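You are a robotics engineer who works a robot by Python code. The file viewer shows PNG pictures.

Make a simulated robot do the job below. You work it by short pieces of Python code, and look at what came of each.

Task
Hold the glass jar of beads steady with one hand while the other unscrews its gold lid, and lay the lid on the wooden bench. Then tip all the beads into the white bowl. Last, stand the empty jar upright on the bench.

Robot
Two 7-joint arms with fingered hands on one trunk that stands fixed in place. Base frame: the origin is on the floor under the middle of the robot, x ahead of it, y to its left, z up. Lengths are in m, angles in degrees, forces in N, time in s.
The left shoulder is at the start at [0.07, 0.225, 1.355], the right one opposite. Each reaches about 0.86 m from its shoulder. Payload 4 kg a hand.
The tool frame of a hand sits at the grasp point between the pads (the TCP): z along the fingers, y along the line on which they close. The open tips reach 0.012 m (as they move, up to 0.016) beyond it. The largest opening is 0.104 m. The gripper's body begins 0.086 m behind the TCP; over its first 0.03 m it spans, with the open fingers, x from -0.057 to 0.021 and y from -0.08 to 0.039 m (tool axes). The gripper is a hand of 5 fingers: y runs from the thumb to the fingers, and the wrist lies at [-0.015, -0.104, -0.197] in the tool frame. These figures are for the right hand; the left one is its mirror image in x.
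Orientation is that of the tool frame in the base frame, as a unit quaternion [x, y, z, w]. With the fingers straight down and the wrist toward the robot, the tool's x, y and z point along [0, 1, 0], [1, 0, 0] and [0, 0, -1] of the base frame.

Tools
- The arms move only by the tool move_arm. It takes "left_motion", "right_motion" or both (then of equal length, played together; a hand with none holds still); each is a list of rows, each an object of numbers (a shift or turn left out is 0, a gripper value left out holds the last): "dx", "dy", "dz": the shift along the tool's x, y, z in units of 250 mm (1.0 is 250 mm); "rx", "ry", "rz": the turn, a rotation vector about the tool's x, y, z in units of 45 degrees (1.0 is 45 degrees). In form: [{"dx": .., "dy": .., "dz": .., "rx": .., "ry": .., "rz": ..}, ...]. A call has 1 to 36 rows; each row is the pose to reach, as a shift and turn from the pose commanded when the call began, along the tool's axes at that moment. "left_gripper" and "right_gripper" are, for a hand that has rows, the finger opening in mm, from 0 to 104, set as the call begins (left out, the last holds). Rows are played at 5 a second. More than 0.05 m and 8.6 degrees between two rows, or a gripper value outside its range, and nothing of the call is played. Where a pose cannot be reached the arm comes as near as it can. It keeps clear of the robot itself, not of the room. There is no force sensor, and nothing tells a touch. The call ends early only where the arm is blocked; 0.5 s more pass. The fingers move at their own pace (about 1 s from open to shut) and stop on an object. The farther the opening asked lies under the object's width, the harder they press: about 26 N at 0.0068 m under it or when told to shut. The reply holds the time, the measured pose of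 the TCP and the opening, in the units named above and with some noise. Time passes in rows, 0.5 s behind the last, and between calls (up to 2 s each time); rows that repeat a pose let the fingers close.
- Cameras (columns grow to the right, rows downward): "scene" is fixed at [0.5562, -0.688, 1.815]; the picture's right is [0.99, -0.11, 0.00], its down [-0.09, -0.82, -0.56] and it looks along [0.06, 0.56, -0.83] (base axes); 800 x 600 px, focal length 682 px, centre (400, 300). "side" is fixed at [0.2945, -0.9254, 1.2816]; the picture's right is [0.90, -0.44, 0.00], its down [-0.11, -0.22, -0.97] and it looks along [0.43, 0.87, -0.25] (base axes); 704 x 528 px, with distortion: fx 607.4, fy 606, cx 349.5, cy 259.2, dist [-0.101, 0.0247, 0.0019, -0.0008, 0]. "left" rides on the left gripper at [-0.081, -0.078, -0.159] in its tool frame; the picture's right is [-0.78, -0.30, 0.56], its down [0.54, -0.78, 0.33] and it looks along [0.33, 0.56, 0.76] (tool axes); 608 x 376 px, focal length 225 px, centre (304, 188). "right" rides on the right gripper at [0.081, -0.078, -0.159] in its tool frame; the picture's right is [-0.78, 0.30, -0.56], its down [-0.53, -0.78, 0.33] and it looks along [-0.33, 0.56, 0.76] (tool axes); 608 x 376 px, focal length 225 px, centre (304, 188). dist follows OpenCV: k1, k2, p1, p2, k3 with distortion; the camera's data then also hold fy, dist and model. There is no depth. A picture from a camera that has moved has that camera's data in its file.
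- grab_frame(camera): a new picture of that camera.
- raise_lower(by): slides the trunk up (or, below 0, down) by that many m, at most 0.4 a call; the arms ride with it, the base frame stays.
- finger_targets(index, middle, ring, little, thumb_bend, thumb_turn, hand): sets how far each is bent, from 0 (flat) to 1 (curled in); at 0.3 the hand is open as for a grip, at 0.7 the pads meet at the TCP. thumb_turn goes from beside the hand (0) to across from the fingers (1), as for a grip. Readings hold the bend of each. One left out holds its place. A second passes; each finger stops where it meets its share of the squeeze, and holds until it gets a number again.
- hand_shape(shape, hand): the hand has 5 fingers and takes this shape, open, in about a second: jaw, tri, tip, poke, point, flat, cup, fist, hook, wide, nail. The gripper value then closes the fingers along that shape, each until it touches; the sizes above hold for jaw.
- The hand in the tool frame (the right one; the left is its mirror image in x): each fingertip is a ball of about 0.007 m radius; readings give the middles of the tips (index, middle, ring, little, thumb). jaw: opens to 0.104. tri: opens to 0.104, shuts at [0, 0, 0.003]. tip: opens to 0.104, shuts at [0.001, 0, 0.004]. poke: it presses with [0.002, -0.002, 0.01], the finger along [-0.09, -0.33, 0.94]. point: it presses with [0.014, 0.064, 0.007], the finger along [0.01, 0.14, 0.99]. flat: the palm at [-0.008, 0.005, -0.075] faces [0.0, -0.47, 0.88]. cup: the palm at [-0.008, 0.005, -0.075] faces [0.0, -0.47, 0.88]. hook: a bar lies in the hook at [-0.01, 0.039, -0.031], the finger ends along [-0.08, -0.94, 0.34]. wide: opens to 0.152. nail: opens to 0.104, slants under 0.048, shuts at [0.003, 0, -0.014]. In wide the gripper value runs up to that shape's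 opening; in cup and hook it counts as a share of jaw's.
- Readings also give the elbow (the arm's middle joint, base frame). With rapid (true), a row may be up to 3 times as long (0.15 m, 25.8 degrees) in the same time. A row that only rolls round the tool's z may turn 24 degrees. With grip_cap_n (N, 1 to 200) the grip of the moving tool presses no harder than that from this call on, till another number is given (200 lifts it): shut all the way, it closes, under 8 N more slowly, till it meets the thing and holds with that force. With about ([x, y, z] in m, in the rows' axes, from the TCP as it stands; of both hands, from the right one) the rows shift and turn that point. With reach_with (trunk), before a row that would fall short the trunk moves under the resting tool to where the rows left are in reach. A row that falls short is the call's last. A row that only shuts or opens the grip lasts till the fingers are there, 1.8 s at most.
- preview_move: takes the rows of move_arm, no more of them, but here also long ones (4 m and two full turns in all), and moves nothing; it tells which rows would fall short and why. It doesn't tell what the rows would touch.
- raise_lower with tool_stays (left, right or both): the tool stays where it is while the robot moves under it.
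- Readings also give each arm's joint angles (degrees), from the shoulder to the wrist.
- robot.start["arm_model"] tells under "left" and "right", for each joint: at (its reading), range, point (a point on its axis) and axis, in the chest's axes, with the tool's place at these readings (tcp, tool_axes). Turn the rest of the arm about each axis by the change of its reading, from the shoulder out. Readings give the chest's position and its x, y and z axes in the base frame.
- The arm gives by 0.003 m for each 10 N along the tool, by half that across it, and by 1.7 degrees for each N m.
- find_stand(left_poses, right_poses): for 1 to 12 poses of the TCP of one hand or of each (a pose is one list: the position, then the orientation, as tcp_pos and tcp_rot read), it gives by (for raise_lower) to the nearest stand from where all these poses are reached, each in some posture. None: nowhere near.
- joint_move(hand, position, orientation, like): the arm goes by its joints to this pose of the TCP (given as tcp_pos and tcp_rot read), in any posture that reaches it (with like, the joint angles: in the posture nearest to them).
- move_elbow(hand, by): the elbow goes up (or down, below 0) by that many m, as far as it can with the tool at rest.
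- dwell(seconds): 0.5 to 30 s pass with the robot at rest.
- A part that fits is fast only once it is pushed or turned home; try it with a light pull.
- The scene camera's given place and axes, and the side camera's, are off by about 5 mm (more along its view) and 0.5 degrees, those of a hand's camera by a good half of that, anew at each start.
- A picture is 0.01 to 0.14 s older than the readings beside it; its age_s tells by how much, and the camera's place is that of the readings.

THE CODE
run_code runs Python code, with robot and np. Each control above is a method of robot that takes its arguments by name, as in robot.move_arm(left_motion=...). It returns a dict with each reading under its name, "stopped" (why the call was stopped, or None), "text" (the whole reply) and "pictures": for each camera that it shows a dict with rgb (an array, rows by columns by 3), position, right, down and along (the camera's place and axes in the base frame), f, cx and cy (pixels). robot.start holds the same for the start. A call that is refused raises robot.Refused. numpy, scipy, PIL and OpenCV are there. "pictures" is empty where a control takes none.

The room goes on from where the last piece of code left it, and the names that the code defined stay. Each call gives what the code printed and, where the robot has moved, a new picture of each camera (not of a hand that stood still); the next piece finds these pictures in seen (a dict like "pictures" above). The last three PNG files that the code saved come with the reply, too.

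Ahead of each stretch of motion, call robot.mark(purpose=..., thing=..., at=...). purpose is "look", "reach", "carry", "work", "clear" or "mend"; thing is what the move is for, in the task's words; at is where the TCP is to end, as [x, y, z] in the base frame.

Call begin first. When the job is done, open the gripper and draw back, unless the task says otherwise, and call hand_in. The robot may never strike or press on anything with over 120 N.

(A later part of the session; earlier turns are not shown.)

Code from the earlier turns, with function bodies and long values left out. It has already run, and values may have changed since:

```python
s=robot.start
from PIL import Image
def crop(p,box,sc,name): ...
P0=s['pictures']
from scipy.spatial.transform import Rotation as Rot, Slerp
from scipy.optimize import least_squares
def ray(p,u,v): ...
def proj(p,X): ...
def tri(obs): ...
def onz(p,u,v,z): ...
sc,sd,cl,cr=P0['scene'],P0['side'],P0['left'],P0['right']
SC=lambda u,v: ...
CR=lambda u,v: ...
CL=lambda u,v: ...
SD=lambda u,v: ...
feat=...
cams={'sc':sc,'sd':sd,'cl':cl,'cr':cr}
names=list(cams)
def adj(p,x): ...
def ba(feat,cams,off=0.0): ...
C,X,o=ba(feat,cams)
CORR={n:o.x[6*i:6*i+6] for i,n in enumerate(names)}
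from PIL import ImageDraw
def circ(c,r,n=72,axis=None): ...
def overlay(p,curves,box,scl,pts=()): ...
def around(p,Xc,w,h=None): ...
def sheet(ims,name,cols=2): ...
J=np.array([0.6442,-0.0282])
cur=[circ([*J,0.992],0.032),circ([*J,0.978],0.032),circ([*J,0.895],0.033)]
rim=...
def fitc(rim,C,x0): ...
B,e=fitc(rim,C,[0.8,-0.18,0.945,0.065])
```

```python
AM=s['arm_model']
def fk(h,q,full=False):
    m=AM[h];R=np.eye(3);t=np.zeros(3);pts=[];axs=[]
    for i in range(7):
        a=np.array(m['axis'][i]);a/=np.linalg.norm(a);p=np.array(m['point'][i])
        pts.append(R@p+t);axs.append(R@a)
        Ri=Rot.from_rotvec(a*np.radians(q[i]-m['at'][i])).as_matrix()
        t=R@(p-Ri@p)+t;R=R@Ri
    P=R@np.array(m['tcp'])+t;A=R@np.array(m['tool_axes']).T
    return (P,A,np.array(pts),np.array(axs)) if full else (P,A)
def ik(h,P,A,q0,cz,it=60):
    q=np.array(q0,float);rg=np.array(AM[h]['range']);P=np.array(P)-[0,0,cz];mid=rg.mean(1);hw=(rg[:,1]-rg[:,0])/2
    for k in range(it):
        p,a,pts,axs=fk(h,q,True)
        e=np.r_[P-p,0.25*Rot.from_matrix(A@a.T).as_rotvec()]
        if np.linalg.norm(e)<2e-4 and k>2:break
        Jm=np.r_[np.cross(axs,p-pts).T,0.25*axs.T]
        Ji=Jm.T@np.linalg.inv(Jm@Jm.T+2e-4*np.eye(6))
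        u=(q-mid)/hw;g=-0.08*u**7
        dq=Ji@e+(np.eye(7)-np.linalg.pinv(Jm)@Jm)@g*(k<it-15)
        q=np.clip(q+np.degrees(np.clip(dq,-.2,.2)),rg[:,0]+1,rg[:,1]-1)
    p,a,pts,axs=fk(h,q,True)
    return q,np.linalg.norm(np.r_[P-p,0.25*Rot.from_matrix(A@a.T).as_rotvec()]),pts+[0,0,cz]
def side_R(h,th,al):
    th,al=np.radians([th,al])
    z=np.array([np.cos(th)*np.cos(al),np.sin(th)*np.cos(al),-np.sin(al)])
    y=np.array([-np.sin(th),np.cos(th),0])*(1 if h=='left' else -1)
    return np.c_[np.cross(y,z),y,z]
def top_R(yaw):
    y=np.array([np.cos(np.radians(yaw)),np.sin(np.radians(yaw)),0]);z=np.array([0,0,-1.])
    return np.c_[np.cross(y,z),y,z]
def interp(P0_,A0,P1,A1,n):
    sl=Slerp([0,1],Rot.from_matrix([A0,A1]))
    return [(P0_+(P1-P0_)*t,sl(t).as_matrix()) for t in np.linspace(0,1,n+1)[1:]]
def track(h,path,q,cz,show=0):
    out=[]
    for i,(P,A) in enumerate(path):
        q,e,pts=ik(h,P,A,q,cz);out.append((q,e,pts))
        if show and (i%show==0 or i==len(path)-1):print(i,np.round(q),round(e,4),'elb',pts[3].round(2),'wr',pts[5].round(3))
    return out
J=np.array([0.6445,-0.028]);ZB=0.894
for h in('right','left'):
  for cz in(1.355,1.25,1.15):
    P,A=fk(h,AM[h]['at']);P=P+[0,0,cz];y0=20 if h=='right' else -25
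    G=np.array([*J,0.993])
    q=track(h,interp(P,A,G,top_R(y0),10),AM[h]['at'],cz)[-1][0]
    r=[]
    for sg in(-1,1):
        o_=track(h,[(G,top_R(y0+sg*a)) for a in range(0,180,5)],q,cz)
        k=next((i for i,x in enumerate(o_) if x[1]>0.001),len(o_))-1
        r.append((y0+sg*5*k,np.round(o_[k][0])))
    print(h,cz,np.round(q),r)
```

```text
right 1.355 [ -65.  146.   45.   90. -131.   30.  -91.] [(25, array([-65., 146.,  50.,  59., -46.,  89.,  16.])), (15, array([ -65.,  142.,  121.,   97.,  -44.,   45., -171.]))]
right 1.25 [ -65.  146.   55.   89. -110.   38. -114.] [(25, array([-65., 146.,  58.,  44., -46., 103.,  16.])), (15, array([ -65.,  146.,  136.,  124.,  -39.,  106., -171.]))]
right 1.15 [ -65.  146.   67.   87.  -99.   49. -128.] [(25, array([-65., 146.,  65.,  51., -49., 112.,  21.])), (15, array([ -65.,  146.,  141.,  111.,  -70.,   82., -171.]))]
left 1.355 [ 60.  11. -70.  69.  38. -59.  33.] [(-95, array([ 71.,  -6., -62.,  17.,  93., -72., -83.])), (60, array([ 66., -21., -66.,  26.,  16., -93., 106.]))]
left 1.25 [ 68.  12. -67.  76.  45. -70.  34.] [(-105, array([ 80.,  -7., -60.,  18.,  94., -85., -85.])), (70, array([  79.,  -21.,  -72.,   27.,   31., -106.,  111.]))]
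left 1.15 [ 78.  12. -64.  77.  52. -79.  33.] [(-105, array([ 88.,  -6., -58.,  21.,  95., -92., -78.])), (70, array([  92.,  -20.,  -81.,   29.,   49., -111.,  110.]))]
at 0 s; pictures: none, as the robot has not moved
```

```python
def ik(h,P,A,q0,cz,it=50,gain=0.25):
    q=np.array(q0,float);rg=np.array(AM[h]['range']);P=np.array(P)-[0,0,cz];mid=rg.mean(1);hw=(rg[:,1]-rg[:,0])/2
    for k in range(it):
        p,a,pts,axs=fk(h,q,True)
        e=np.r_[P-p,0.25*Rot.from_matrix(A@a.T).as_rotvec()]
        if np.linalg.norm(e)<2e-4 and k>8:break
        Jm=np.r_[np.cross(axs,p-pts).T,0.25*axs.T]
        Ji=Jm.T@np.linalg.inv(Jm@Jm.T+2e-4*np.eye(6))
        u=(q-mid)/hw;g=-gain*(u**3+0.2*u);g[3]=0
        dq=Ji@e+(np.eye(7)-np.linalg.pinv(Jm)@Jm)@g*(k<8)
        q=np.clip(q+np.degrees(dq*min(1,0.2/np.abs(dq).max())),rg[:,0]+1,rg[:,1]-1)
    p,a,pts,axs=fk(h,q,True)
    return q,np.linalg.norm(np.r_[P-p,0.25*Rot.from_matrix(A@a.T).as_rotvec()]),pts+[0,0,cz]
for h in('right',):
  for cz in(1.355,1.25,1.15):
    P,A=fk(h,AM[h]['at']);P=P+[0,0,cz];y0=20 if h=='right' else -25
    G=np.array([*J,0.993])
    q=track(h,interp(P,A,G,top_R(y0),10),AM[h]['at'],cz)[-1][0]
    r=[]
    for sg in(-1,1):
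        o_=track(h,[(G,top_R(y0+sg*a)) for a in range(0,180,5)],q,cz)
        k=next((i for i,x in enumerate(o_) if x[1]>0.001),len(o_))-1
        r.append((y0+sg*5*k,np.round(o_[k][0])))
    print(h,cz,np.round(q),r)
BW=np.array([0.7983,-0.1785])
def pour_pose(A_g,jar_off,hd_g,hd,phi,lip,H=0.046,rl=0.030):
    # A_g: tool orientation at grasp; hd_g: tilt heading in the grasp frame; hd: tilt heading at the bowl
    Rz=Rot.from_euler('z',hd-hd_g,degrees=True).as_matrix()
    d=np.array([np.cos(np.radians(hd)),np.sin(np.radians(hd)),0]);ax=np.cross([0,0,1],d)
    Rt=Rot.from_rotvec(ax*np.radians(phi)).as_matrix()
    P=np.array(lip)-Rt@(Rz@jar_off+np.array([0,0,H])+rl*d)
    return P,Rt@Rz@A_g
for h,th,al,rel,hd in[('left',-60,15,-53,-100),('left',-60,15,-53,-120),('left',-60,15,-35,-90),('left',-60,15,-35,-105),('right',55,15,53,100),('right',55,15,40,90)]:
  for cz in(1.355,1.25,1.15):
    P,A=fk(h,AM[h]['at']);P=P+[0,0,cz];Ag=side_R(h,th,al);G=np.array([*J,0.947])
    path=interp(P,A,G,Ag,12)
    d=np.array([np.cos(np.radians(hd)),np.sin(np.radians(hd))])
    lip=[*(BW-0.015*d),0.96]
    pp=[pour_pose(Ag,np.zeros(3),th+rel,hd,f,lip,0.042) for f in range(60,141,10)]
    path+=interp(G,Ag,*pp[0],8)+pp
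    o_=track(h,path,AM[h]['at'],cz)
    print(h,th,rel,hd,cz,'max err',round(max(x[1] for x in o_),3),np.round(o_[11][0]),np.round(o_[-6][0]),np.round(o_[-1][0]),o_[-1][2][5].round(2))
```

```text
right 1.355 [ -65.  146.   45.   90. -131.   30.  -91.] [(25, array([-65., 146.,  50.,  53., -45.,  90.,  15.])), (15, array([ -65.,  146.,  122.,  107.,  -52.,   78., -171.]))]
right 1.25 [ -65.  146.   55.   89. -110.   38. -114.] [(25, array([-65., 146.,  57.,  50., -47., 102.,  17.])), (15, array([ -65.,  146.,  134.,  109.,  -52.,   84., -171.]))]
right 1.15 [ -65.  146.   67.   87.  -99.   50. -128.] [(25, array([-65., 146.,  65.,  45., -49., 113.,  19.])), (15, array([ -65.,  146.,  146.,  114.,  -54.,   89., -171.]))]
left -60 -53 -100 1.355 max err 0.165 [ 15.  -3. -21.  68.  12.  -5.  71.] [ 58. -22. -37.   3.  75.  41. -57.] [ 57. -22. -49.   3.  75.  45. -99.] [ 0.57 -0.03  1.04]
left -60 -53 -100 1.25 max err 0.184 [ 15.  -1. -23.  88.   1. -24.  86.] [ 66. -22. -54.   3. -75. -40. 112.] [ 65. -22. -63.   3. -79. -44.  71.] [ 0.61 -0.03  1.01]
left -60 -53 -100 1.15 max err 0.175 [ 23.   3. -27. 100.   0. -41.  94.] [ 70. -22. -61.  24. -46. -45.  87.] [ 73. -22. -76.   7. -52. -43.  59.] [ 0.63 -0.05  0.99]
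left -60 -53 -120 1.355 max err 0.096 [ 15.  -3. -21.  68.  12.  -5.  71.] [ 60. -17. -71.  13.  83.  26. -34.] [ 58. -17. -76.  14.  80.  34. -80.] [ 0.57 -0.03  1.06]
left -60 -53 -120 1.25 max err 0.15 [ 15.  -1. -23.  88.   1. -24.  86.] [ 64. -22.  54.  12. -54.  18. -18.] [ 58. -22.  19.  15. -24.  24. -68.] [0.62 0.01 1.  ]
left -60 -53 -120 1.15 max err 0.0 [ 23.   3. -27. 100.   0. -41.  94.] [ 65. -17. -43.  30. -56. -17.  79.] [ 69. -18. -68.  27. -71. -25.  68.] [ 0.59 -0.1   1.01]
left -60 -35 -90 1.355 max err 0.27 [ 15.  -3. -21.  68.  12.  -5.  71.] [ 62. -22. -21.   3. -82. -43.  91.] [ 60. -22. -38.   3. -82. -59.  52.] [ 0.59 -0.02  1.07]
left -60 -35 -90 1.25 max err 0.243 [ 15.  -1. -23.  88.   1. -24.  86.] [ 68. -22. -52.  14. -36. -51.  75.] [ 66. -20. -60.  14. -48. -65.  39.] [ 0.61 -0.06  1.05]
left -60 -35 -90 1.15 max err 0.228 [ 23.   3. -27. 100.   0. -41.  94.] [ 81. -22. -67.  10. -10. -54.  68.] [ 77. -22. -71.  14. -28. -68.  33.] [ 0.62 -0.08  1.04]
left -60 -35 -105 1.355 max err 0.34 [ 15.  -3. -21.  68.  12.  -5.  71.] [ 70. -22. 129.  14. -70.  23. -71.] [  64.  -22.  113.   15.  -65.   44. -111.] [0.61 0.06 1.06]
left -60 -35 -105 1.25 max err 0.179 [ 15.  -1. -23.  88.   1. -24.  86.] [ 69. -22. -31.  11. -52. -31.  67.] [ 64. -22. -46.  14. -67. -48.  41.] [ 0.6  -0.06  1.05]
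left -60 -35 -105 1.15 max err 0.179 [ 23.   3. -27. 100.   0. -41.  94.] [ 79. -22. -59.  16. -10. -39.  56.] [ 76. -22. -67.  14. -33. -52.  33.] [ 0.62 -0.08  1.04]
right 55 53 100 1.355 max err 0.628 [ -65.  146.   14.  114. -163.  114.   94.] [ -65.  146.    9.   85. -163.   93.   -1.] [ -65.  146.   14.   88. -163.  112.  -52.] [ 0.52 -0.36  1.21]
right 55 53 100 1.25 max err 0.46 [ -65.  146.   21.  118. -163.   97.   71.] [ -65.  146.   13.   86. -163.   78.  -13.] [ -65.  146.   17.   91. -163.   96.  -63.] [ 0.51 -0.34  1.11]
right 55 53 100 1.15 max err 0.359 [ -65.  146.   33.  115. -163.   71.   50.] [ -65.  146.   22.   86. -163.   63.  -29.] [ -65.  146.   24.   93. -163.   81.  -76.] [ 0.52 -0.3   1.02]
right 55 40 90 1.355 max err 0.628 [ -65.  146.   14.  114. -163.  114.   94.] [ -65.  146.   20.   80. -163.   67.  -24.] [ -65.  146.   28.   83. -163.   94.  -75.] [ 0.56 -0.32  1.27]
right 55 40 90 1.25 max err 0.46 [ -65.  146.   21.  118. -163.   97.   71.] [ -65.  146.   30.   79. -163.   56.  -44.] [ -65.  146.   34.   83. -163.   83.  -89.] [ 0.57 -0.29  1.18]
right 55 40 90 1.15 max err 0.279 [ -65.  146.   33.  115. -163.   71.   50.] [ -65.  146.   43.   79. -163.   51.  -68.] [ -65.  146.   42.   82. -163.   75. -105.] [ 0.58 -0.26  1.12]
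at 0 s; pictures: none, as the robot has not moved
```

```python
qR0=[20,20,20,90,0,20,-70]
for h,th,al,rel,hd in[('right',55,15,53,100),('right',55,15,53,90),('right',55,15,40,90),('right',45,15,40,80),('right',65,15,40,75),('right',55,20,30,70)]:
  for cz in(1.355,1.3,1.25,1.2):
    Ag=side_R(h,th,al);G=np.array([*J,0.947])
    q,e,pts=ik(h,G,Ag,qR0,cz);q,e,pts=ik(h,G,Ag,q,cz);q,e,pts=ik(h,G,Ag,q,cz)
    d=np.array([np.cos(np.radians(hd)),np.sin(np.radians(hd))])
    lip=[*(BW-0.015*d),0.96]
    pp=[pour_pose(Ag,np.zeros(3),th+rel,hd,f,lip,0.042) for f in range(60,141,10)]
    path=interp(G,Ag,*pp[0],8)+pp
    o_=track(h,path,q,cz)
    print(h,th,rel,hd,cz,'max err',round(max(x[1] for x in o_),3),np.round(q),np.round(o_[-6][0]),np.round(o_[-1][0]),o_[-1][2][5].round(2))
import inspect
print([m for m in dir(robot) if not m.startswith('_')])
```

```text
right 55 53 100 1.355 max err 0.0 [10. -6. -9. 73. 42. -9. 33.] [ 38.   2.  -2.  40.  11.  13. -17.] [ 37.  -2.  -6.  38.   7.  25. -63.] [ 0.58 -0.19  1.01]
right 55 53 100 1.3 max err 0.0 [  9.  -7.  -9.  84.  18. -18.  57.] [ 35.  -0.   3.  55. -20.   1.   9.] [ 34.  -6.   4.  54. -20.  13. -46.] [ 0.58 -0.19  1.01]
right 55 53 100 1.25 max err 0.0 [ 11.  -4. -13.  92.   8. -26.  72.] [ 36.   7.  -9.  64. -32. -10.  33.] [ 34.  -6.   3.  63. -51.   4. -14.] [ 0.58 -0.19  1.01]
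right 55 53 100 1.2 max err 0.0 [ 14.  -1. -16.  99.   3. -34.  81.] [ 40.  15. -21.  70. -26. -21.  40.] [ 41.  16. -33.  71. -59. -21.  29.] [ 0.58 -0.19  1.01]
right 55 53 90 1.355 max err 0.0 [10. -6. -9. 73. 42. -9. 33.] [ 37. -10.  20.  44.   3.  14. -32.] [ 39.  -9.   6.  34.  12.  29. -81.] [ 0.58 -0.15  1.01]
right 55 53 90 1.3 max err 0.0 [  9.  -7.  -9.  84.  18. -18.  57.] [ 37. -17.  28.  57. -42.   4.   4.] [ 37. -17.  20.  51. -14.  16. -69.] [ 0.58 -0.15  1.01]
right 55 53 90 1.25 max err 0.0 [ 11.  -4. -13.  92.   8. -26.  72.] [ 37.  11. -23.  66. -56. -29.  67.] [ 45.  15. -49.  61. -67. -40.  47.] [ 0.58 -0.15  1.01]
right 55 53 90 1.2 max err 0.0 [ 14.  -1. -16.  99.   3. -34.  81.] [ 40.  14. -27.  72. -42. -35.  57.] [ 46.  16. -45.  68. -58. -39.  34.] [ 0.58 -0.15  1.01]
right 55 40 90 1.355 max err 0.0 [10. -6. -9. 73. 42. -9. 33.] [ 38.   2. -12.  51. -55. -21.  54.] [ 49.   3. -55.  34. -68. -47.  57.] [ 0.59 -0.11  1.04]
right 55 40 90 1.3 max err 0.0 [  9.  -7.  -9.  84.  18. -18.  57.] [ 40.  12. -27.  61. -34. -34.  51.] [ 48.   8. -50.  50. -59. -48.  41.] [ 0.59 -0.11  1.04]
right 55 40 90 1.25 max err 0.0 [ 11.  -4. -13.  92.   8. -26.  72.] [ 44.  16. -31.  68. -25. -41.  46.] [ 49.  10. -48.  59. -51. -49.  29.] [ 0.59 -0.11  1.04]
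right 55 40 90 1.2 max err 0.0 [ 14.  -1. -16.  99.   3. -34.  81.] [ 48.  18. -34.  73. -17. -47.  42.] [ 51.  12. -47.  65. -44. -52.  21.] [ 0.59 -0.11  1.04]
right 45 40 80 1.355 max err 0.001 [  8. -20.   2.  74.  29.  -5.  31.] [ 41.   7. -32.  50. -53. -41.  73.] [ 58. -10. -59.   7. -66. -52.  67.] [ 0.61 -0.08  1.04]
right 45 40 80 1.3 max err 0.0 [  6. -18.  -3.  85.  -7. -14.  70.] [ 42.  10. -33.  60. -42. -47.  62.] [ 52.   1. -53.  38. -58. -57.  44.] [ 0.61 -0.08  1.04]
right 45 40 80 1.25 max err 0.0 [  8. -10. -14.  93. -22. -26.  95.] [ 45.  12. -34.  67. -34. -52.  54.] [ 53.   4. -50.  50. -53. -59.  33.] [ 0.61 -0.08  1.04]
right 45 40 80 1.2 max err 0.0 [ 12.  -5. -19. 100. -21. -37. 101.] [ 48.  14. -34.  72. -28. -57.  49.] [ 55.   6. -49.  57. -48. -62.  24.] [ 0.61 -0.08  1.04]
right 65 40 75 1.355 max err 0.55 [  19.   12.  -33.   70. -129.    3. -130.] [  44.  -22.   54.   60. -163.   -4. -171.] [  50.  -20.   46.   21. -163.  -58. -171.] [ 0.59 -0.09  1.02]
right 65 40 75 1.3 max err 0.385 [  16.   10.  -24.   81. -146.   15. -118.] [  41.  -22.   34.   78. -163.   27. -171.] [  75.   -6. -139.   29. -161.   68. -112.] [ 0.62 -0.06  1.04]
right 65 40 75 1.25 max err 0.126 [  17.   10.  -23.   89. -154.   23. -109.] [  90.   17. -128.   65. -163.   67.  -70.] [  84.   -2. -138.   43. -159.   73. -113.] [ 0.62 -0.06  1.04]
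right 65 40 75 1.2 max err 0.081 [  20.   13.  -25.   96. -159.   31.  -99.] [  94.   21. -122.   70. -162.   69.  -77.] [  92.    1. -137.   51. -157.   75. -115.] [ 0.62 -0.06  1.04]
right 55 30 70 1.355 max err 0.046 [ 10.  -8.  -7.  76.  22. -15.  48.] [ 51.   2. -39.  39. -40. -58.  67.] [ 61. -15. -50.   3. -59. -64.  52.] [ 0.62 -0.05  1.07]
right 55 30 70 1.3 max err 0.028 [ 10.  -5. -12.  86.   7. -24.  68.] [ 51.   5. -38.  50. -34. -65.  58.] [ 62. -12. -51.  14. -54. -68.  42.] [ 0.63 -0.04  1.06]
right 55 30 70 1.25 max err 0.014 [ 12.  -1. -16.  94.   1. -32.  79.] [ 53.   7. -38.  57. -30. -70.  52.] [ 66. -13. -52.  14. -51. -70.  38.] [ 0.64 -0.03  1.05]
right 55 30 70 1.2 max err 0.001 [ 16.   2. -19. 100.  -0. -41.  85.] [ 57.   8. -38.  61. -26. -75.  48.] [ 73. -16. -53.   7. -47. -68.  37.] [ 0.66 -0.02  1.04]
['Refused', 'start']
at 0 s; pictures: none, as the robot has not moved
```

```python
def pose_of(r,h): return np.array(r[h+'_tcp_pos']),Rot.from_quat(r[h+'_tcp_rot']).as_matrix()
def rows(base,path):
    P0_,A0=base;out=[]
    for P,A in path:
        d=A0.T@(P-P0_)/0.25;rv=np.degrees(Rot.from_matrix(A0.T@A).as_rotvec())/45
        out.append(dict(zip(['dx','dy','dz','rx','ry','rz'],[round(float(v),5) for v in np.r_[d,rv]])))
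    return out
def steps(base,path):
    pp=[base]+list(path)
    return (round(max(np.linalg.norm(b[0]-a[0]) for a,b in zip(pp,pp[1:])),4),round(max(np.degrees(Rot.from_matrix(a[1].T@b[1]).magnitude()) for a,b in zip(pp,pp[1:])),2))
def plist(P,A): return [float(v) for v in np.r_[P,Rot.from_matrix(A).as_quat()]]
TH,AL=55,12
Ag=side_R('right',TH,AL);G=np.array([*J,0.950])
hd=90;d=np.array([0,1.]);lip=[*(BW-0.015*d),0.96]
pp=[pour_pose(Ag,np.zeros(3),TH+40,hd,f,lip,0.04) for f in (60,90,120,140)]
GL=np.array([*J,0.993])
print(robot.find_stand(right_poses=[plist(G,Ag)]+[plist(*p) for p in pp],left_poses=[plist(GL,top_R(a)) for a in(-100,-20,65)]))
bR=pose_of(s,'right');bL=pose_of(s,'left')
pre=G-0.12*Ag[:,2]+[0,0,0.04]
r=robot.preview_move(right_motion=rows(bR,[(pre,Ag),(G,Ag)]+pp));print(r['text'] if isinstance(r,dict) else r)
r=robot.preview_move(left_motion=rows(bL,[(GL,top_R(a)) for a in(-60,-80,-90,-100,-50,0,40,50,60,70)]));print(r['text'] if isinstance(r,dict) else r)
```

```text
{'stopped': None, 'text': 'by: None', 'by': None, 'pictures': {}}
right hand would fall short: row 1, 2, 3, 4, 5, 6 (row 1: joint 1, 5 at its end (1 is at the shoulder); short by 0.17 m and 40.0 degrees; another posture of the arm reaches the last pose; with reach_with the robot looks for a place from which the rows are in reach)
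right fingertips at the last pose, as now bent (base frame): [[0.846, -0.166, 1.028], [0.845, -0.175, 1.042], [0.84, -0.18, 1.058], [0.825, -0.176, 1.076], [0.755, -0.226, 0.985]]
left hand would fall short: row 10 (row 10: the arm would meet the robot's body; short by 0.0 m and 9.0 degrees; the last pose is in reach with the trunk moved by -0.1 m; with reach_with the robot looks for a place from which the rows are in reach)
left fingertips at the last pose, as now bent (base frame): [[0.67, 0.025, 0.99], [0.655, 0.032, 0.989], [0.639, 0.039, 0.993], [0.624, 0.041, 1.012], [0.624, -0.083, 0.991]]
at 0 s; pictures: scene, side
```

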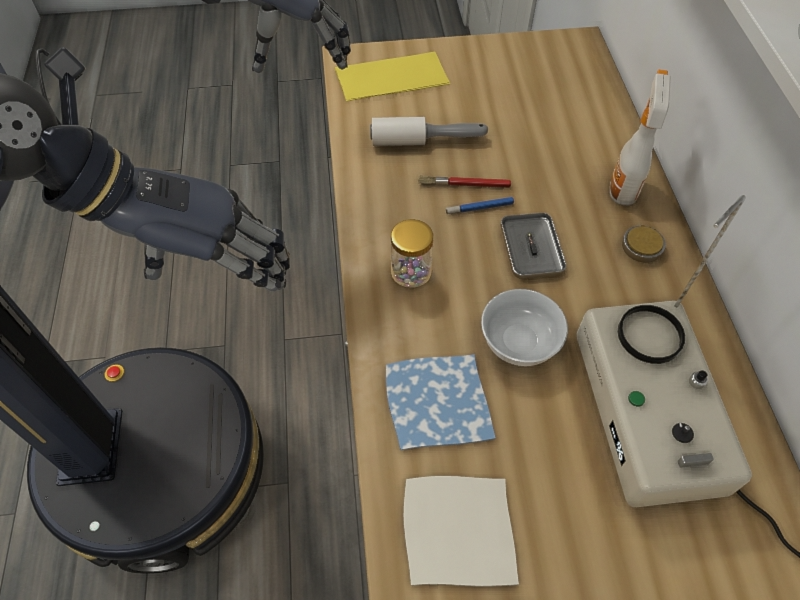

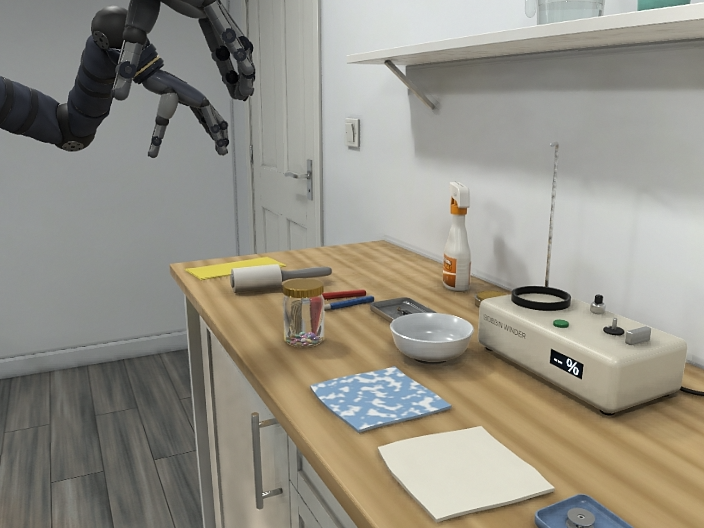

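```python
print('grasp',[ (th,robot.find_stand(right_poses=[plist(G,side_R('right',th,AL))])['by']) for th in(45,50,55,60,65,70,80)])
print('pour',[robot.find_stand(right_poses=[plist(*p)])['by'] for p in pp])
print('left',[(a,robot.find_stand(left_poses=[plist(GL,top_R(a))])['by']) for a in(-110,-100,-90,-20,50,60,65,70,80)])
```

```text
grasp [(45, -0.1), (50, -0.1), (55, -0.1), (60, -0.1), (65, -0.1), (70, -0.1), (80, -0.2)]
pour [-0.3, -0.3, -0.3, -0.3]
left [(-110, None), (-100, None), (-90, -0.2), (-20, -0.1), (50, -0.1), (60, None), (65, None), (70, None), (80, None)]
at 0 s; pictures: scene, side
```

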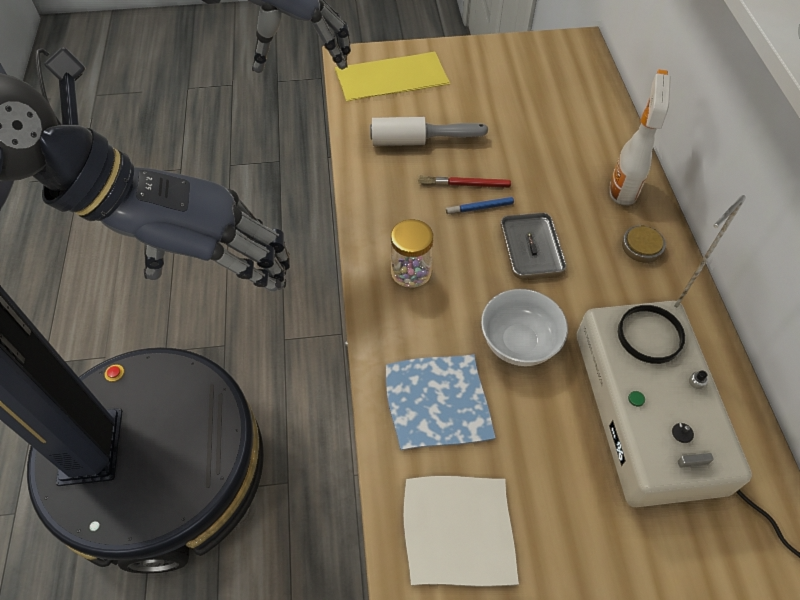

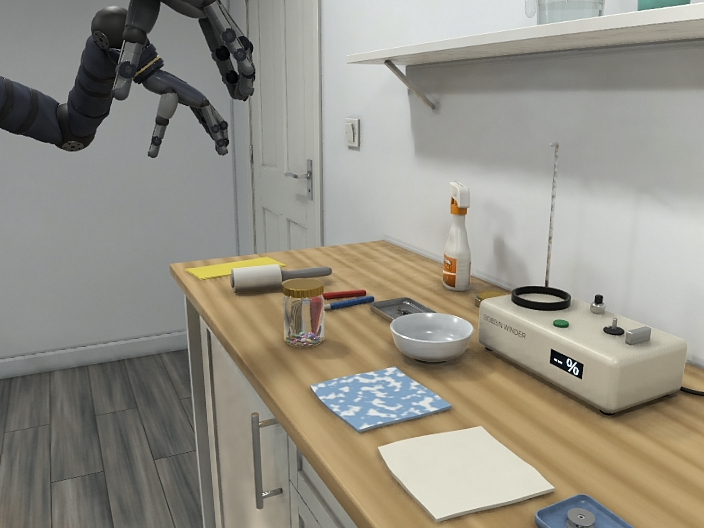

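```python
DZ=-0.13;CZ=1.355+DZ
TH,AL=56,12
Ag=side_R('right',TH,AL)
pre=G-0.11*Ag[:,2]+[0,0,0.025]
q=[11,-4,-13,92,8,-26,72]
for _ in range(4):q,e,pts=ik('right',pre,Ag,q,CZ)
qpre=q;print(pre,np.round(q),e,pts[3],pts[5])
for t in np.linspace(0,1,9):
    qq=np.array(AM['right']['at'])*(1-t)+t*qpre
    P,A,pts,_=fk('right',qq,True);print(round(t,2),(P+[0,0,1.355]).round(3),A[:,2].round(2),(pts[3]+[0,0,1.355]).round(2))
path=interp(pre,Ag,G,Ag,4)
pp=[pour_pose(Ag,np.zeros(3),TH+40,90,f,lip,0.04) for f in range(60,141,10)]
o_=track('right',path+interp(G,Ag,*pp[0],8)+pp,qpre,CZ,show=2)
```

```text
[ 0.5843 -0.1172  0.9979] [  4.  14. -11. 115.  18. -35.  81.] 1.2523988589831228e-10 [ 0.1122 -0.302   0.9064] [ 0.3882 -0.2215  1.0242]
0.0 [ 0.418 -0.286  1.293] [ 0.  0. -1.] [ 0.1  -0.53  1.49]
0.12 [ 0.423 -0.22   1.303] [-0.02  0.72 -0.7 ] [ 0.09 -0.55  1.42]
0.25 [ 0.446 -0.196  1.352] [ 0.15  0.99 -0.01] [ 0.09 -0.55  1.35]
0.38 [ 0.485 -0.224  1.391] [0.46 0.69 0.56] [ 0.09 -0.55  1.28]
0.5 [ 0.528 -0.276  1.381] [0.78 0.14 0.61] [ 0.09 -0.52  1.21]
0.62 [ 0.565 -0.307  1.321] [ 0.97 -0.16  0.18] [ 0.09 -0.48  1.15]
0.75 [ 0.589 -0.288  1.238] [ 0.95  0.01 -0.3 ] [ 0.1  -0.43  1.1 ]
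0.88 [ 0.595 -0.22   1.167] [ 0.77  0.46 -0.45] [ 0.1  -0.37  1.06]
1.0 [ 0.584 -0.117  1.128] [ 0.55  0.81 -0.21] [ 0.11 -0.3   1.04]
0 [  6.  11. -13. 111.  15. -34.  81.] 0.0 elb [ 0.12 -0.28  0.9 ] wr [ 0.403 -0.199  1.012]
2 [ 10.   4. -16. 101.   8. -29.  82.] 0.0 elb [ 0.15 -0.24  0.9 ] wr [ 0.433 -0.155  0.988]
4 [ 16.   5. -18.  94.   5. -29.  80.] 0.0 elb [ 0.18 -0.25  0.91] wr [ 0.466 -0.153  0.99 ]
6 [ 24.  12. -19.  90.   4. -34.  74.] 0.0 elb [ 0.22 -0.28  0.94] wr [ 0.502 -0.189  1.015]
8 [ 31.  16. -21.  83.   4. -35.  66.] 0.0 elb [ 0.25 -0.31  0.96] wr [ 0.538 -0.22   1.034]
10 [ 38.  19. -23.  74.   2. -34.  58.] 0.0 elb [ 0.28 -0.32  0.99] wr [ 0.574 -0.249  1.047]
12 [ 42.  19. -24.  68.  -0. -32.  52.] 0.0 elb [ 0.29 -0.33  1.  ] wr [ 0.592 -0.262  1.051]
14 [ 44.  18. -29.  71. -12. -39.  46.] 0.0 elb [ 0.3  -0.32  1.01] wr [ 0.592 -0.227  1.069]
16 [ 46.  17. -35.  71. -23. -44.  39.] 0.0 elb [ 0.31 -0.31  1.02] wr [ 0.592 -0.187  1.074]
18 [ 48.  15. -41.  68. -33. -48.  31.] 0.0 elb [ 0.32 -0.29  1.02] wr [ 0.592 -0.149  1.065]
20 [ 50.  12. -47.  64. -44. -50.  23.] 0.0 elb [ 0.33 -0.28  1.02] wr [ 0.592 -0.116  1.043]
at 0 s; pictures: none, as the robot has not moved
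```

```python
def brief(r):
    print('stopped',r['stopped'],'clock',r.get('clock'))
    for h in('left','right'):
        if h+'_tcp_pos' in r: print(h,r[h+'_tcp_pos'],r[h+'_tcp_rot'],'gap',r[h+'_finger_gap'],'q',r[h+'_joint angles'],'bend',r[h+'_bend'])
    print('chest',r.get('chest position'))
robot.mark(purpose='reach',thing='glass jar of beads',at=[float(v) for v in G])
r=robot.joint_move(hand='right',position=[float(v) for v in pre-[0,0,DZ]],orientation=plist(pre,Ag)[3:],like=[float(v) for v in qpre])
print(r['text'])
if r['stopped'] is None:
    r=robot.raise_lower(by=DZ);print(r['text'])
```

```text
clock: 5.5
left_tcp_pos: [0.5035, 0.1276, 1.2026]
left_tcp_rot: [0.706, 0.708, -0.001, 0.0]
left_finger_gap: 0.1036
left_shape: jaw
left_bend: [0.3, 0.3, 0.3, 0.3, 0.3, 0.97]
left_fingertips: [[-0.0056, 0.058, 0.0024], [0.0111, 0.0583, 0.0033], [0.0283, 0.0596, -0.0004], [0.0428, 0.0576, -0.0188], [-0.0006, -0.0589, 0.0016]]
left_joint angles: [63.3, 34.6, -50.0, 122.7, 44.5, -108.1, 61.8]
left_elbow: [0.3269, 0.3995, 1.2427]
right_tcp_pos: [0.5849, -0.117, 1.1283]
right_tcp_rot: [0.686, 0.365, 0.556, -0.296]
right_finger_gap: 0.1038
right_shape: jaw
right_bend: [0.3, 0.3, 0.3, 0.3, 0.3, 0.97]
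right_fingertips: [[0.0064, 0.0584, 0.0025], [-0.0113, 0.0587, 0.0042], [-0.0276, 0.0591, -0.0007], [-0.0431, 0.057, -0.0189], [0.0005, -0.0594, 0.0021]]
right_joint angles: [16.5, 39.9, -36.7, 115.2, -10.4, -32.9, 135.3]
right_elbow: [0.161, -0.4265, 1.11]
trunk travel left (down, up): [-0.85, 0.09]
chest position: [0.0001, -0.0002, 1.3554]
chest axes: [[1.0, 0.0, -0.0001], [0.0, 1.0, -0.0001], [0.0001, 0.0001, 1.0]]
clock: 7.6
left_tcp_pos: [0.5037, 0.1276, 1.0725]
left_tcp_rot: [0.706, 0.708, -0.001, 0.0]
left_finger_gap: 0.1036
left_shape: jaw
left_bend: [0.3, 0.3, 0.3, 0.3, 0.3, 0.97]
left_fingertips: [[-0.0056, 0.058, 0.0024], [0.0111, 0.0583, 0.0033], [0.0283, 0.0596, -0.0004], [0.0428, 0.0576, -0.0188], [-0.0006, -0.0589, 0.0016]]
left_joint angles: [63.5, 34.5, -50.0, 122.6, 44.7, -108.2, 61.8]
left_elbow: [0.3257, 0.4012, 1.1128]
right_tcp_pos: [0.5841, -0.1173, 0.9988]
right_tcp_rot: [0.686, 0.366, 0.555, -0.295]
right_finger_gap: 0.1038
right_shape: jaw
right_bend: [0.3, 0.3, 0.3, 0.3, 0.3, 0.97]
right_fingertips: [[0.0064, 0.0584, 0.0025], [-0.0113, 0.0587, 0.0042], [-0.0276, 0.0591, -0.0007], [-0.0431, 0.057, -0.0189], [0.0005, -0.0594, 0.0021]]
right_joint angles: [16.8, 40.2, -36.9, 115.5, -10.2, -33.2, 135.3]
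right_elbow: [0.1588, -0.4318, 0.9833]
trunk travel left (down, up): [-0.72, 0.22]
chest position: [0.0002, -0.0001, 1.2252]
chest axes: [[1.0, 0.0, 0.0002], [0.0, 1.0, 0.0], [-0.0002, 0.0, 1.0]]
at 8 s; pictures: scene, right, left, side
```

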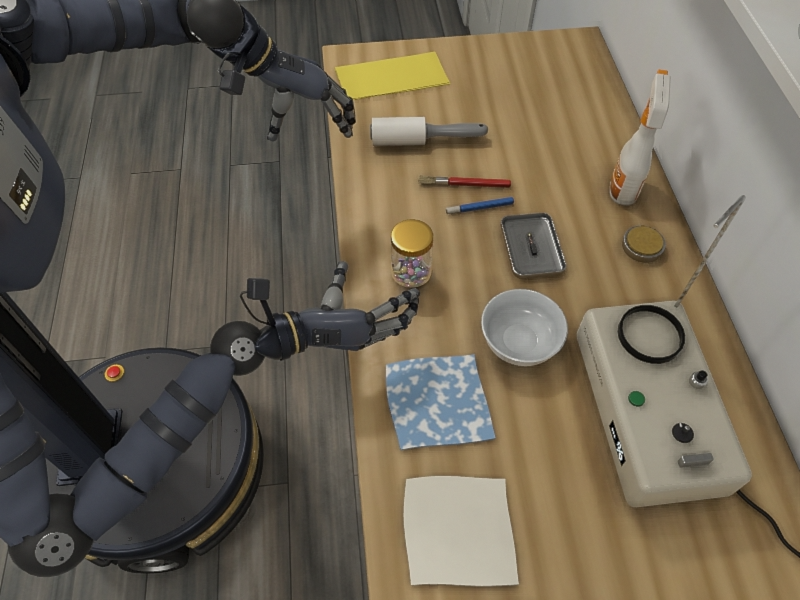

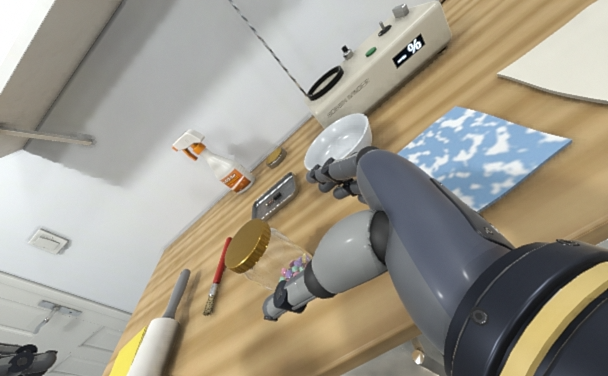

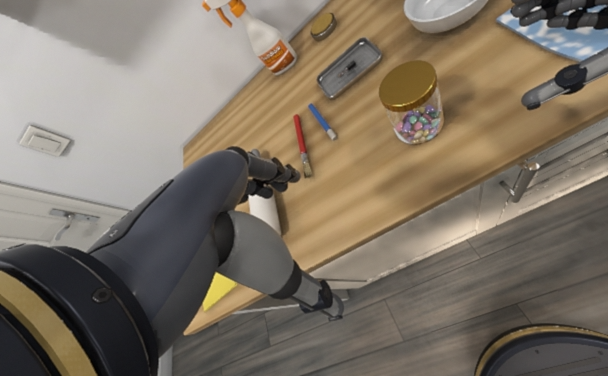

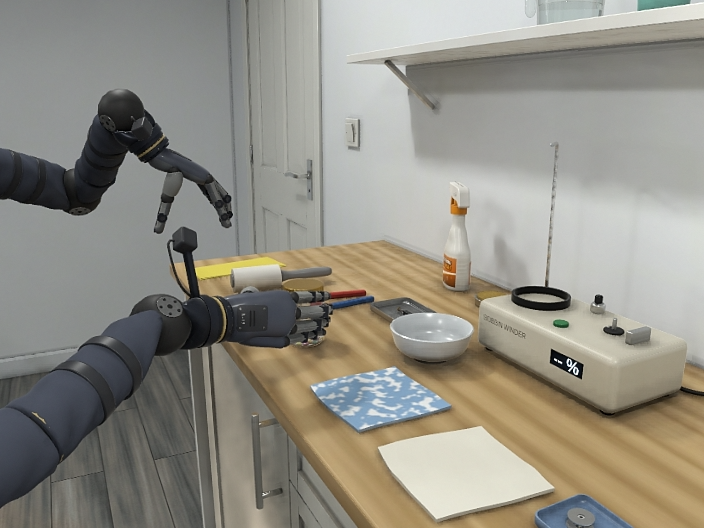

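```python
P1=dict(seen);r1=r
def camfix(name,p):
    key={'scene':'sc','side':'sd','left':'cl','right':'cr'}[name]
    if key in('sc','sd'): return adj(p,CORR[key])
    p0=P0[name];F0=np.c_[p0['right'],p0['down'],p0['along']];F=np.c_[p['right'],p['down'],p['along']];T=F@F0.T
    return adj(p,np.r_[T@CORR[key][:3],T@CORR[key][3:]])
def tips(r,h):
    P,A=pose_of(r,h);return P+np.array(r[h+'_fingertips'])@A.T
cur=[circ([*J,0.992],0.033),circ([*J,0.978],0.033),circ([*J,0.895],0.034)]
tp=np.r_[tips(r,'left'),tips(r,'right')]
K={n:camfix(n,P1[n]) for n in P1}
sheet([overlay(K['right'],cur,around(K['right'],[*J,0.95],130),5,tp),overlay(K['left'],cur,around(K['left'],[*J,0.95],130),5,tp),overlay(K['scene'],cur,(315,210,445,340),5,tp),overlay(K['side'],cur,(220,240,350,370),5,tp)],'a.png')
sheet([overlay(K['scene'],cur,(250,50,380,180),5,tp),overlay(K['side'],cur,(130,140,260,270),5,tp),overlay(K['left'],cur,(490,0,608,130),5,tp),overlay(K['right'],cur,(280,120,410,250),5,tp)],'b.png')
```

```text
at 8 s; pictures: a.png, b.png
```

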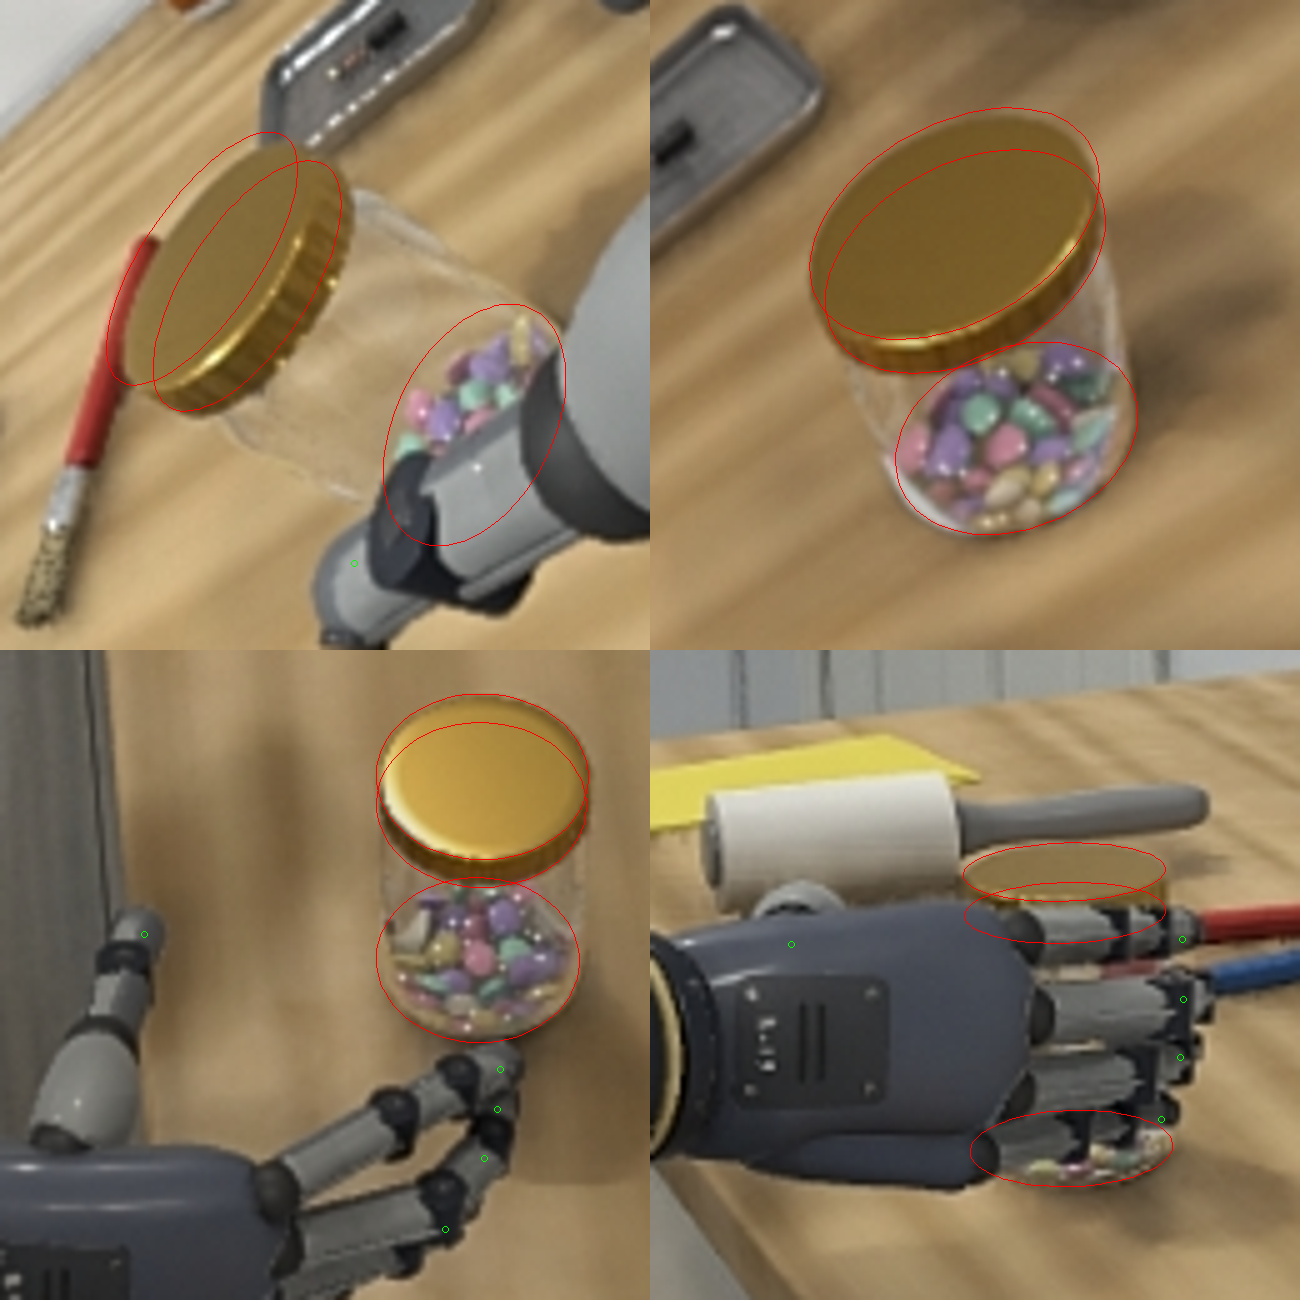

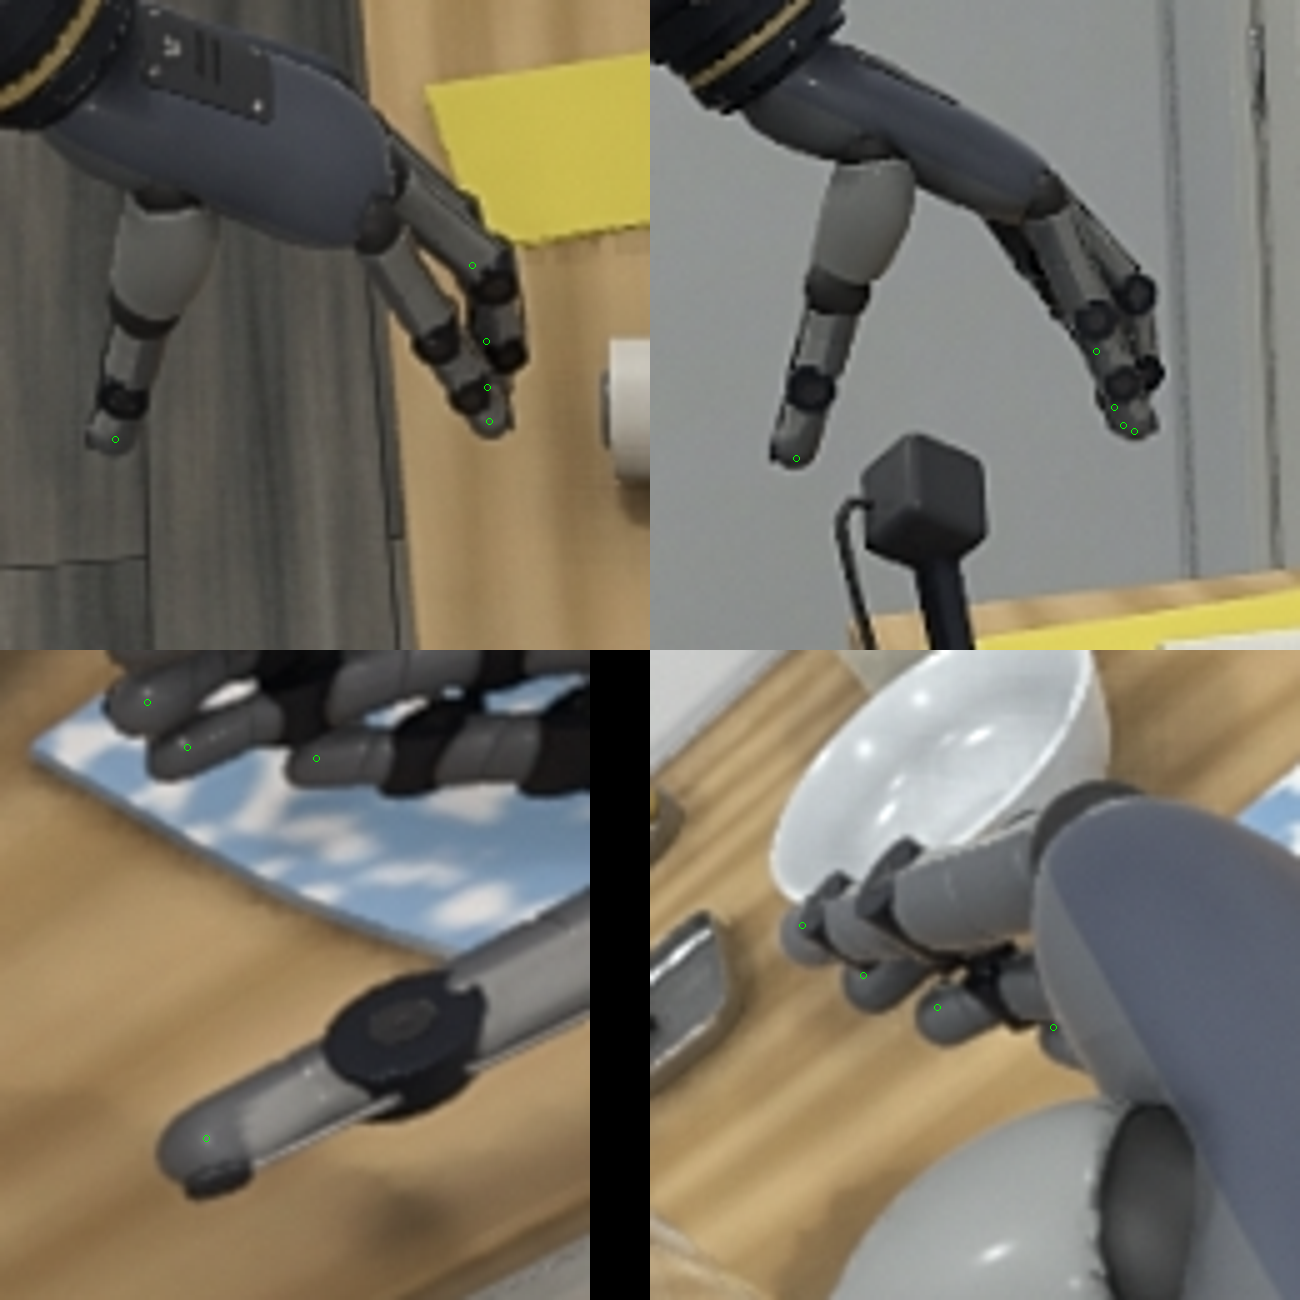

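```python
crop(P1['right'],(190,0,608,330),4,'a.png')
crop(P1['left'],(250,0,608,330),4,'b.png')
```

```text
at 8 s; pictures: a.png, b.png
```

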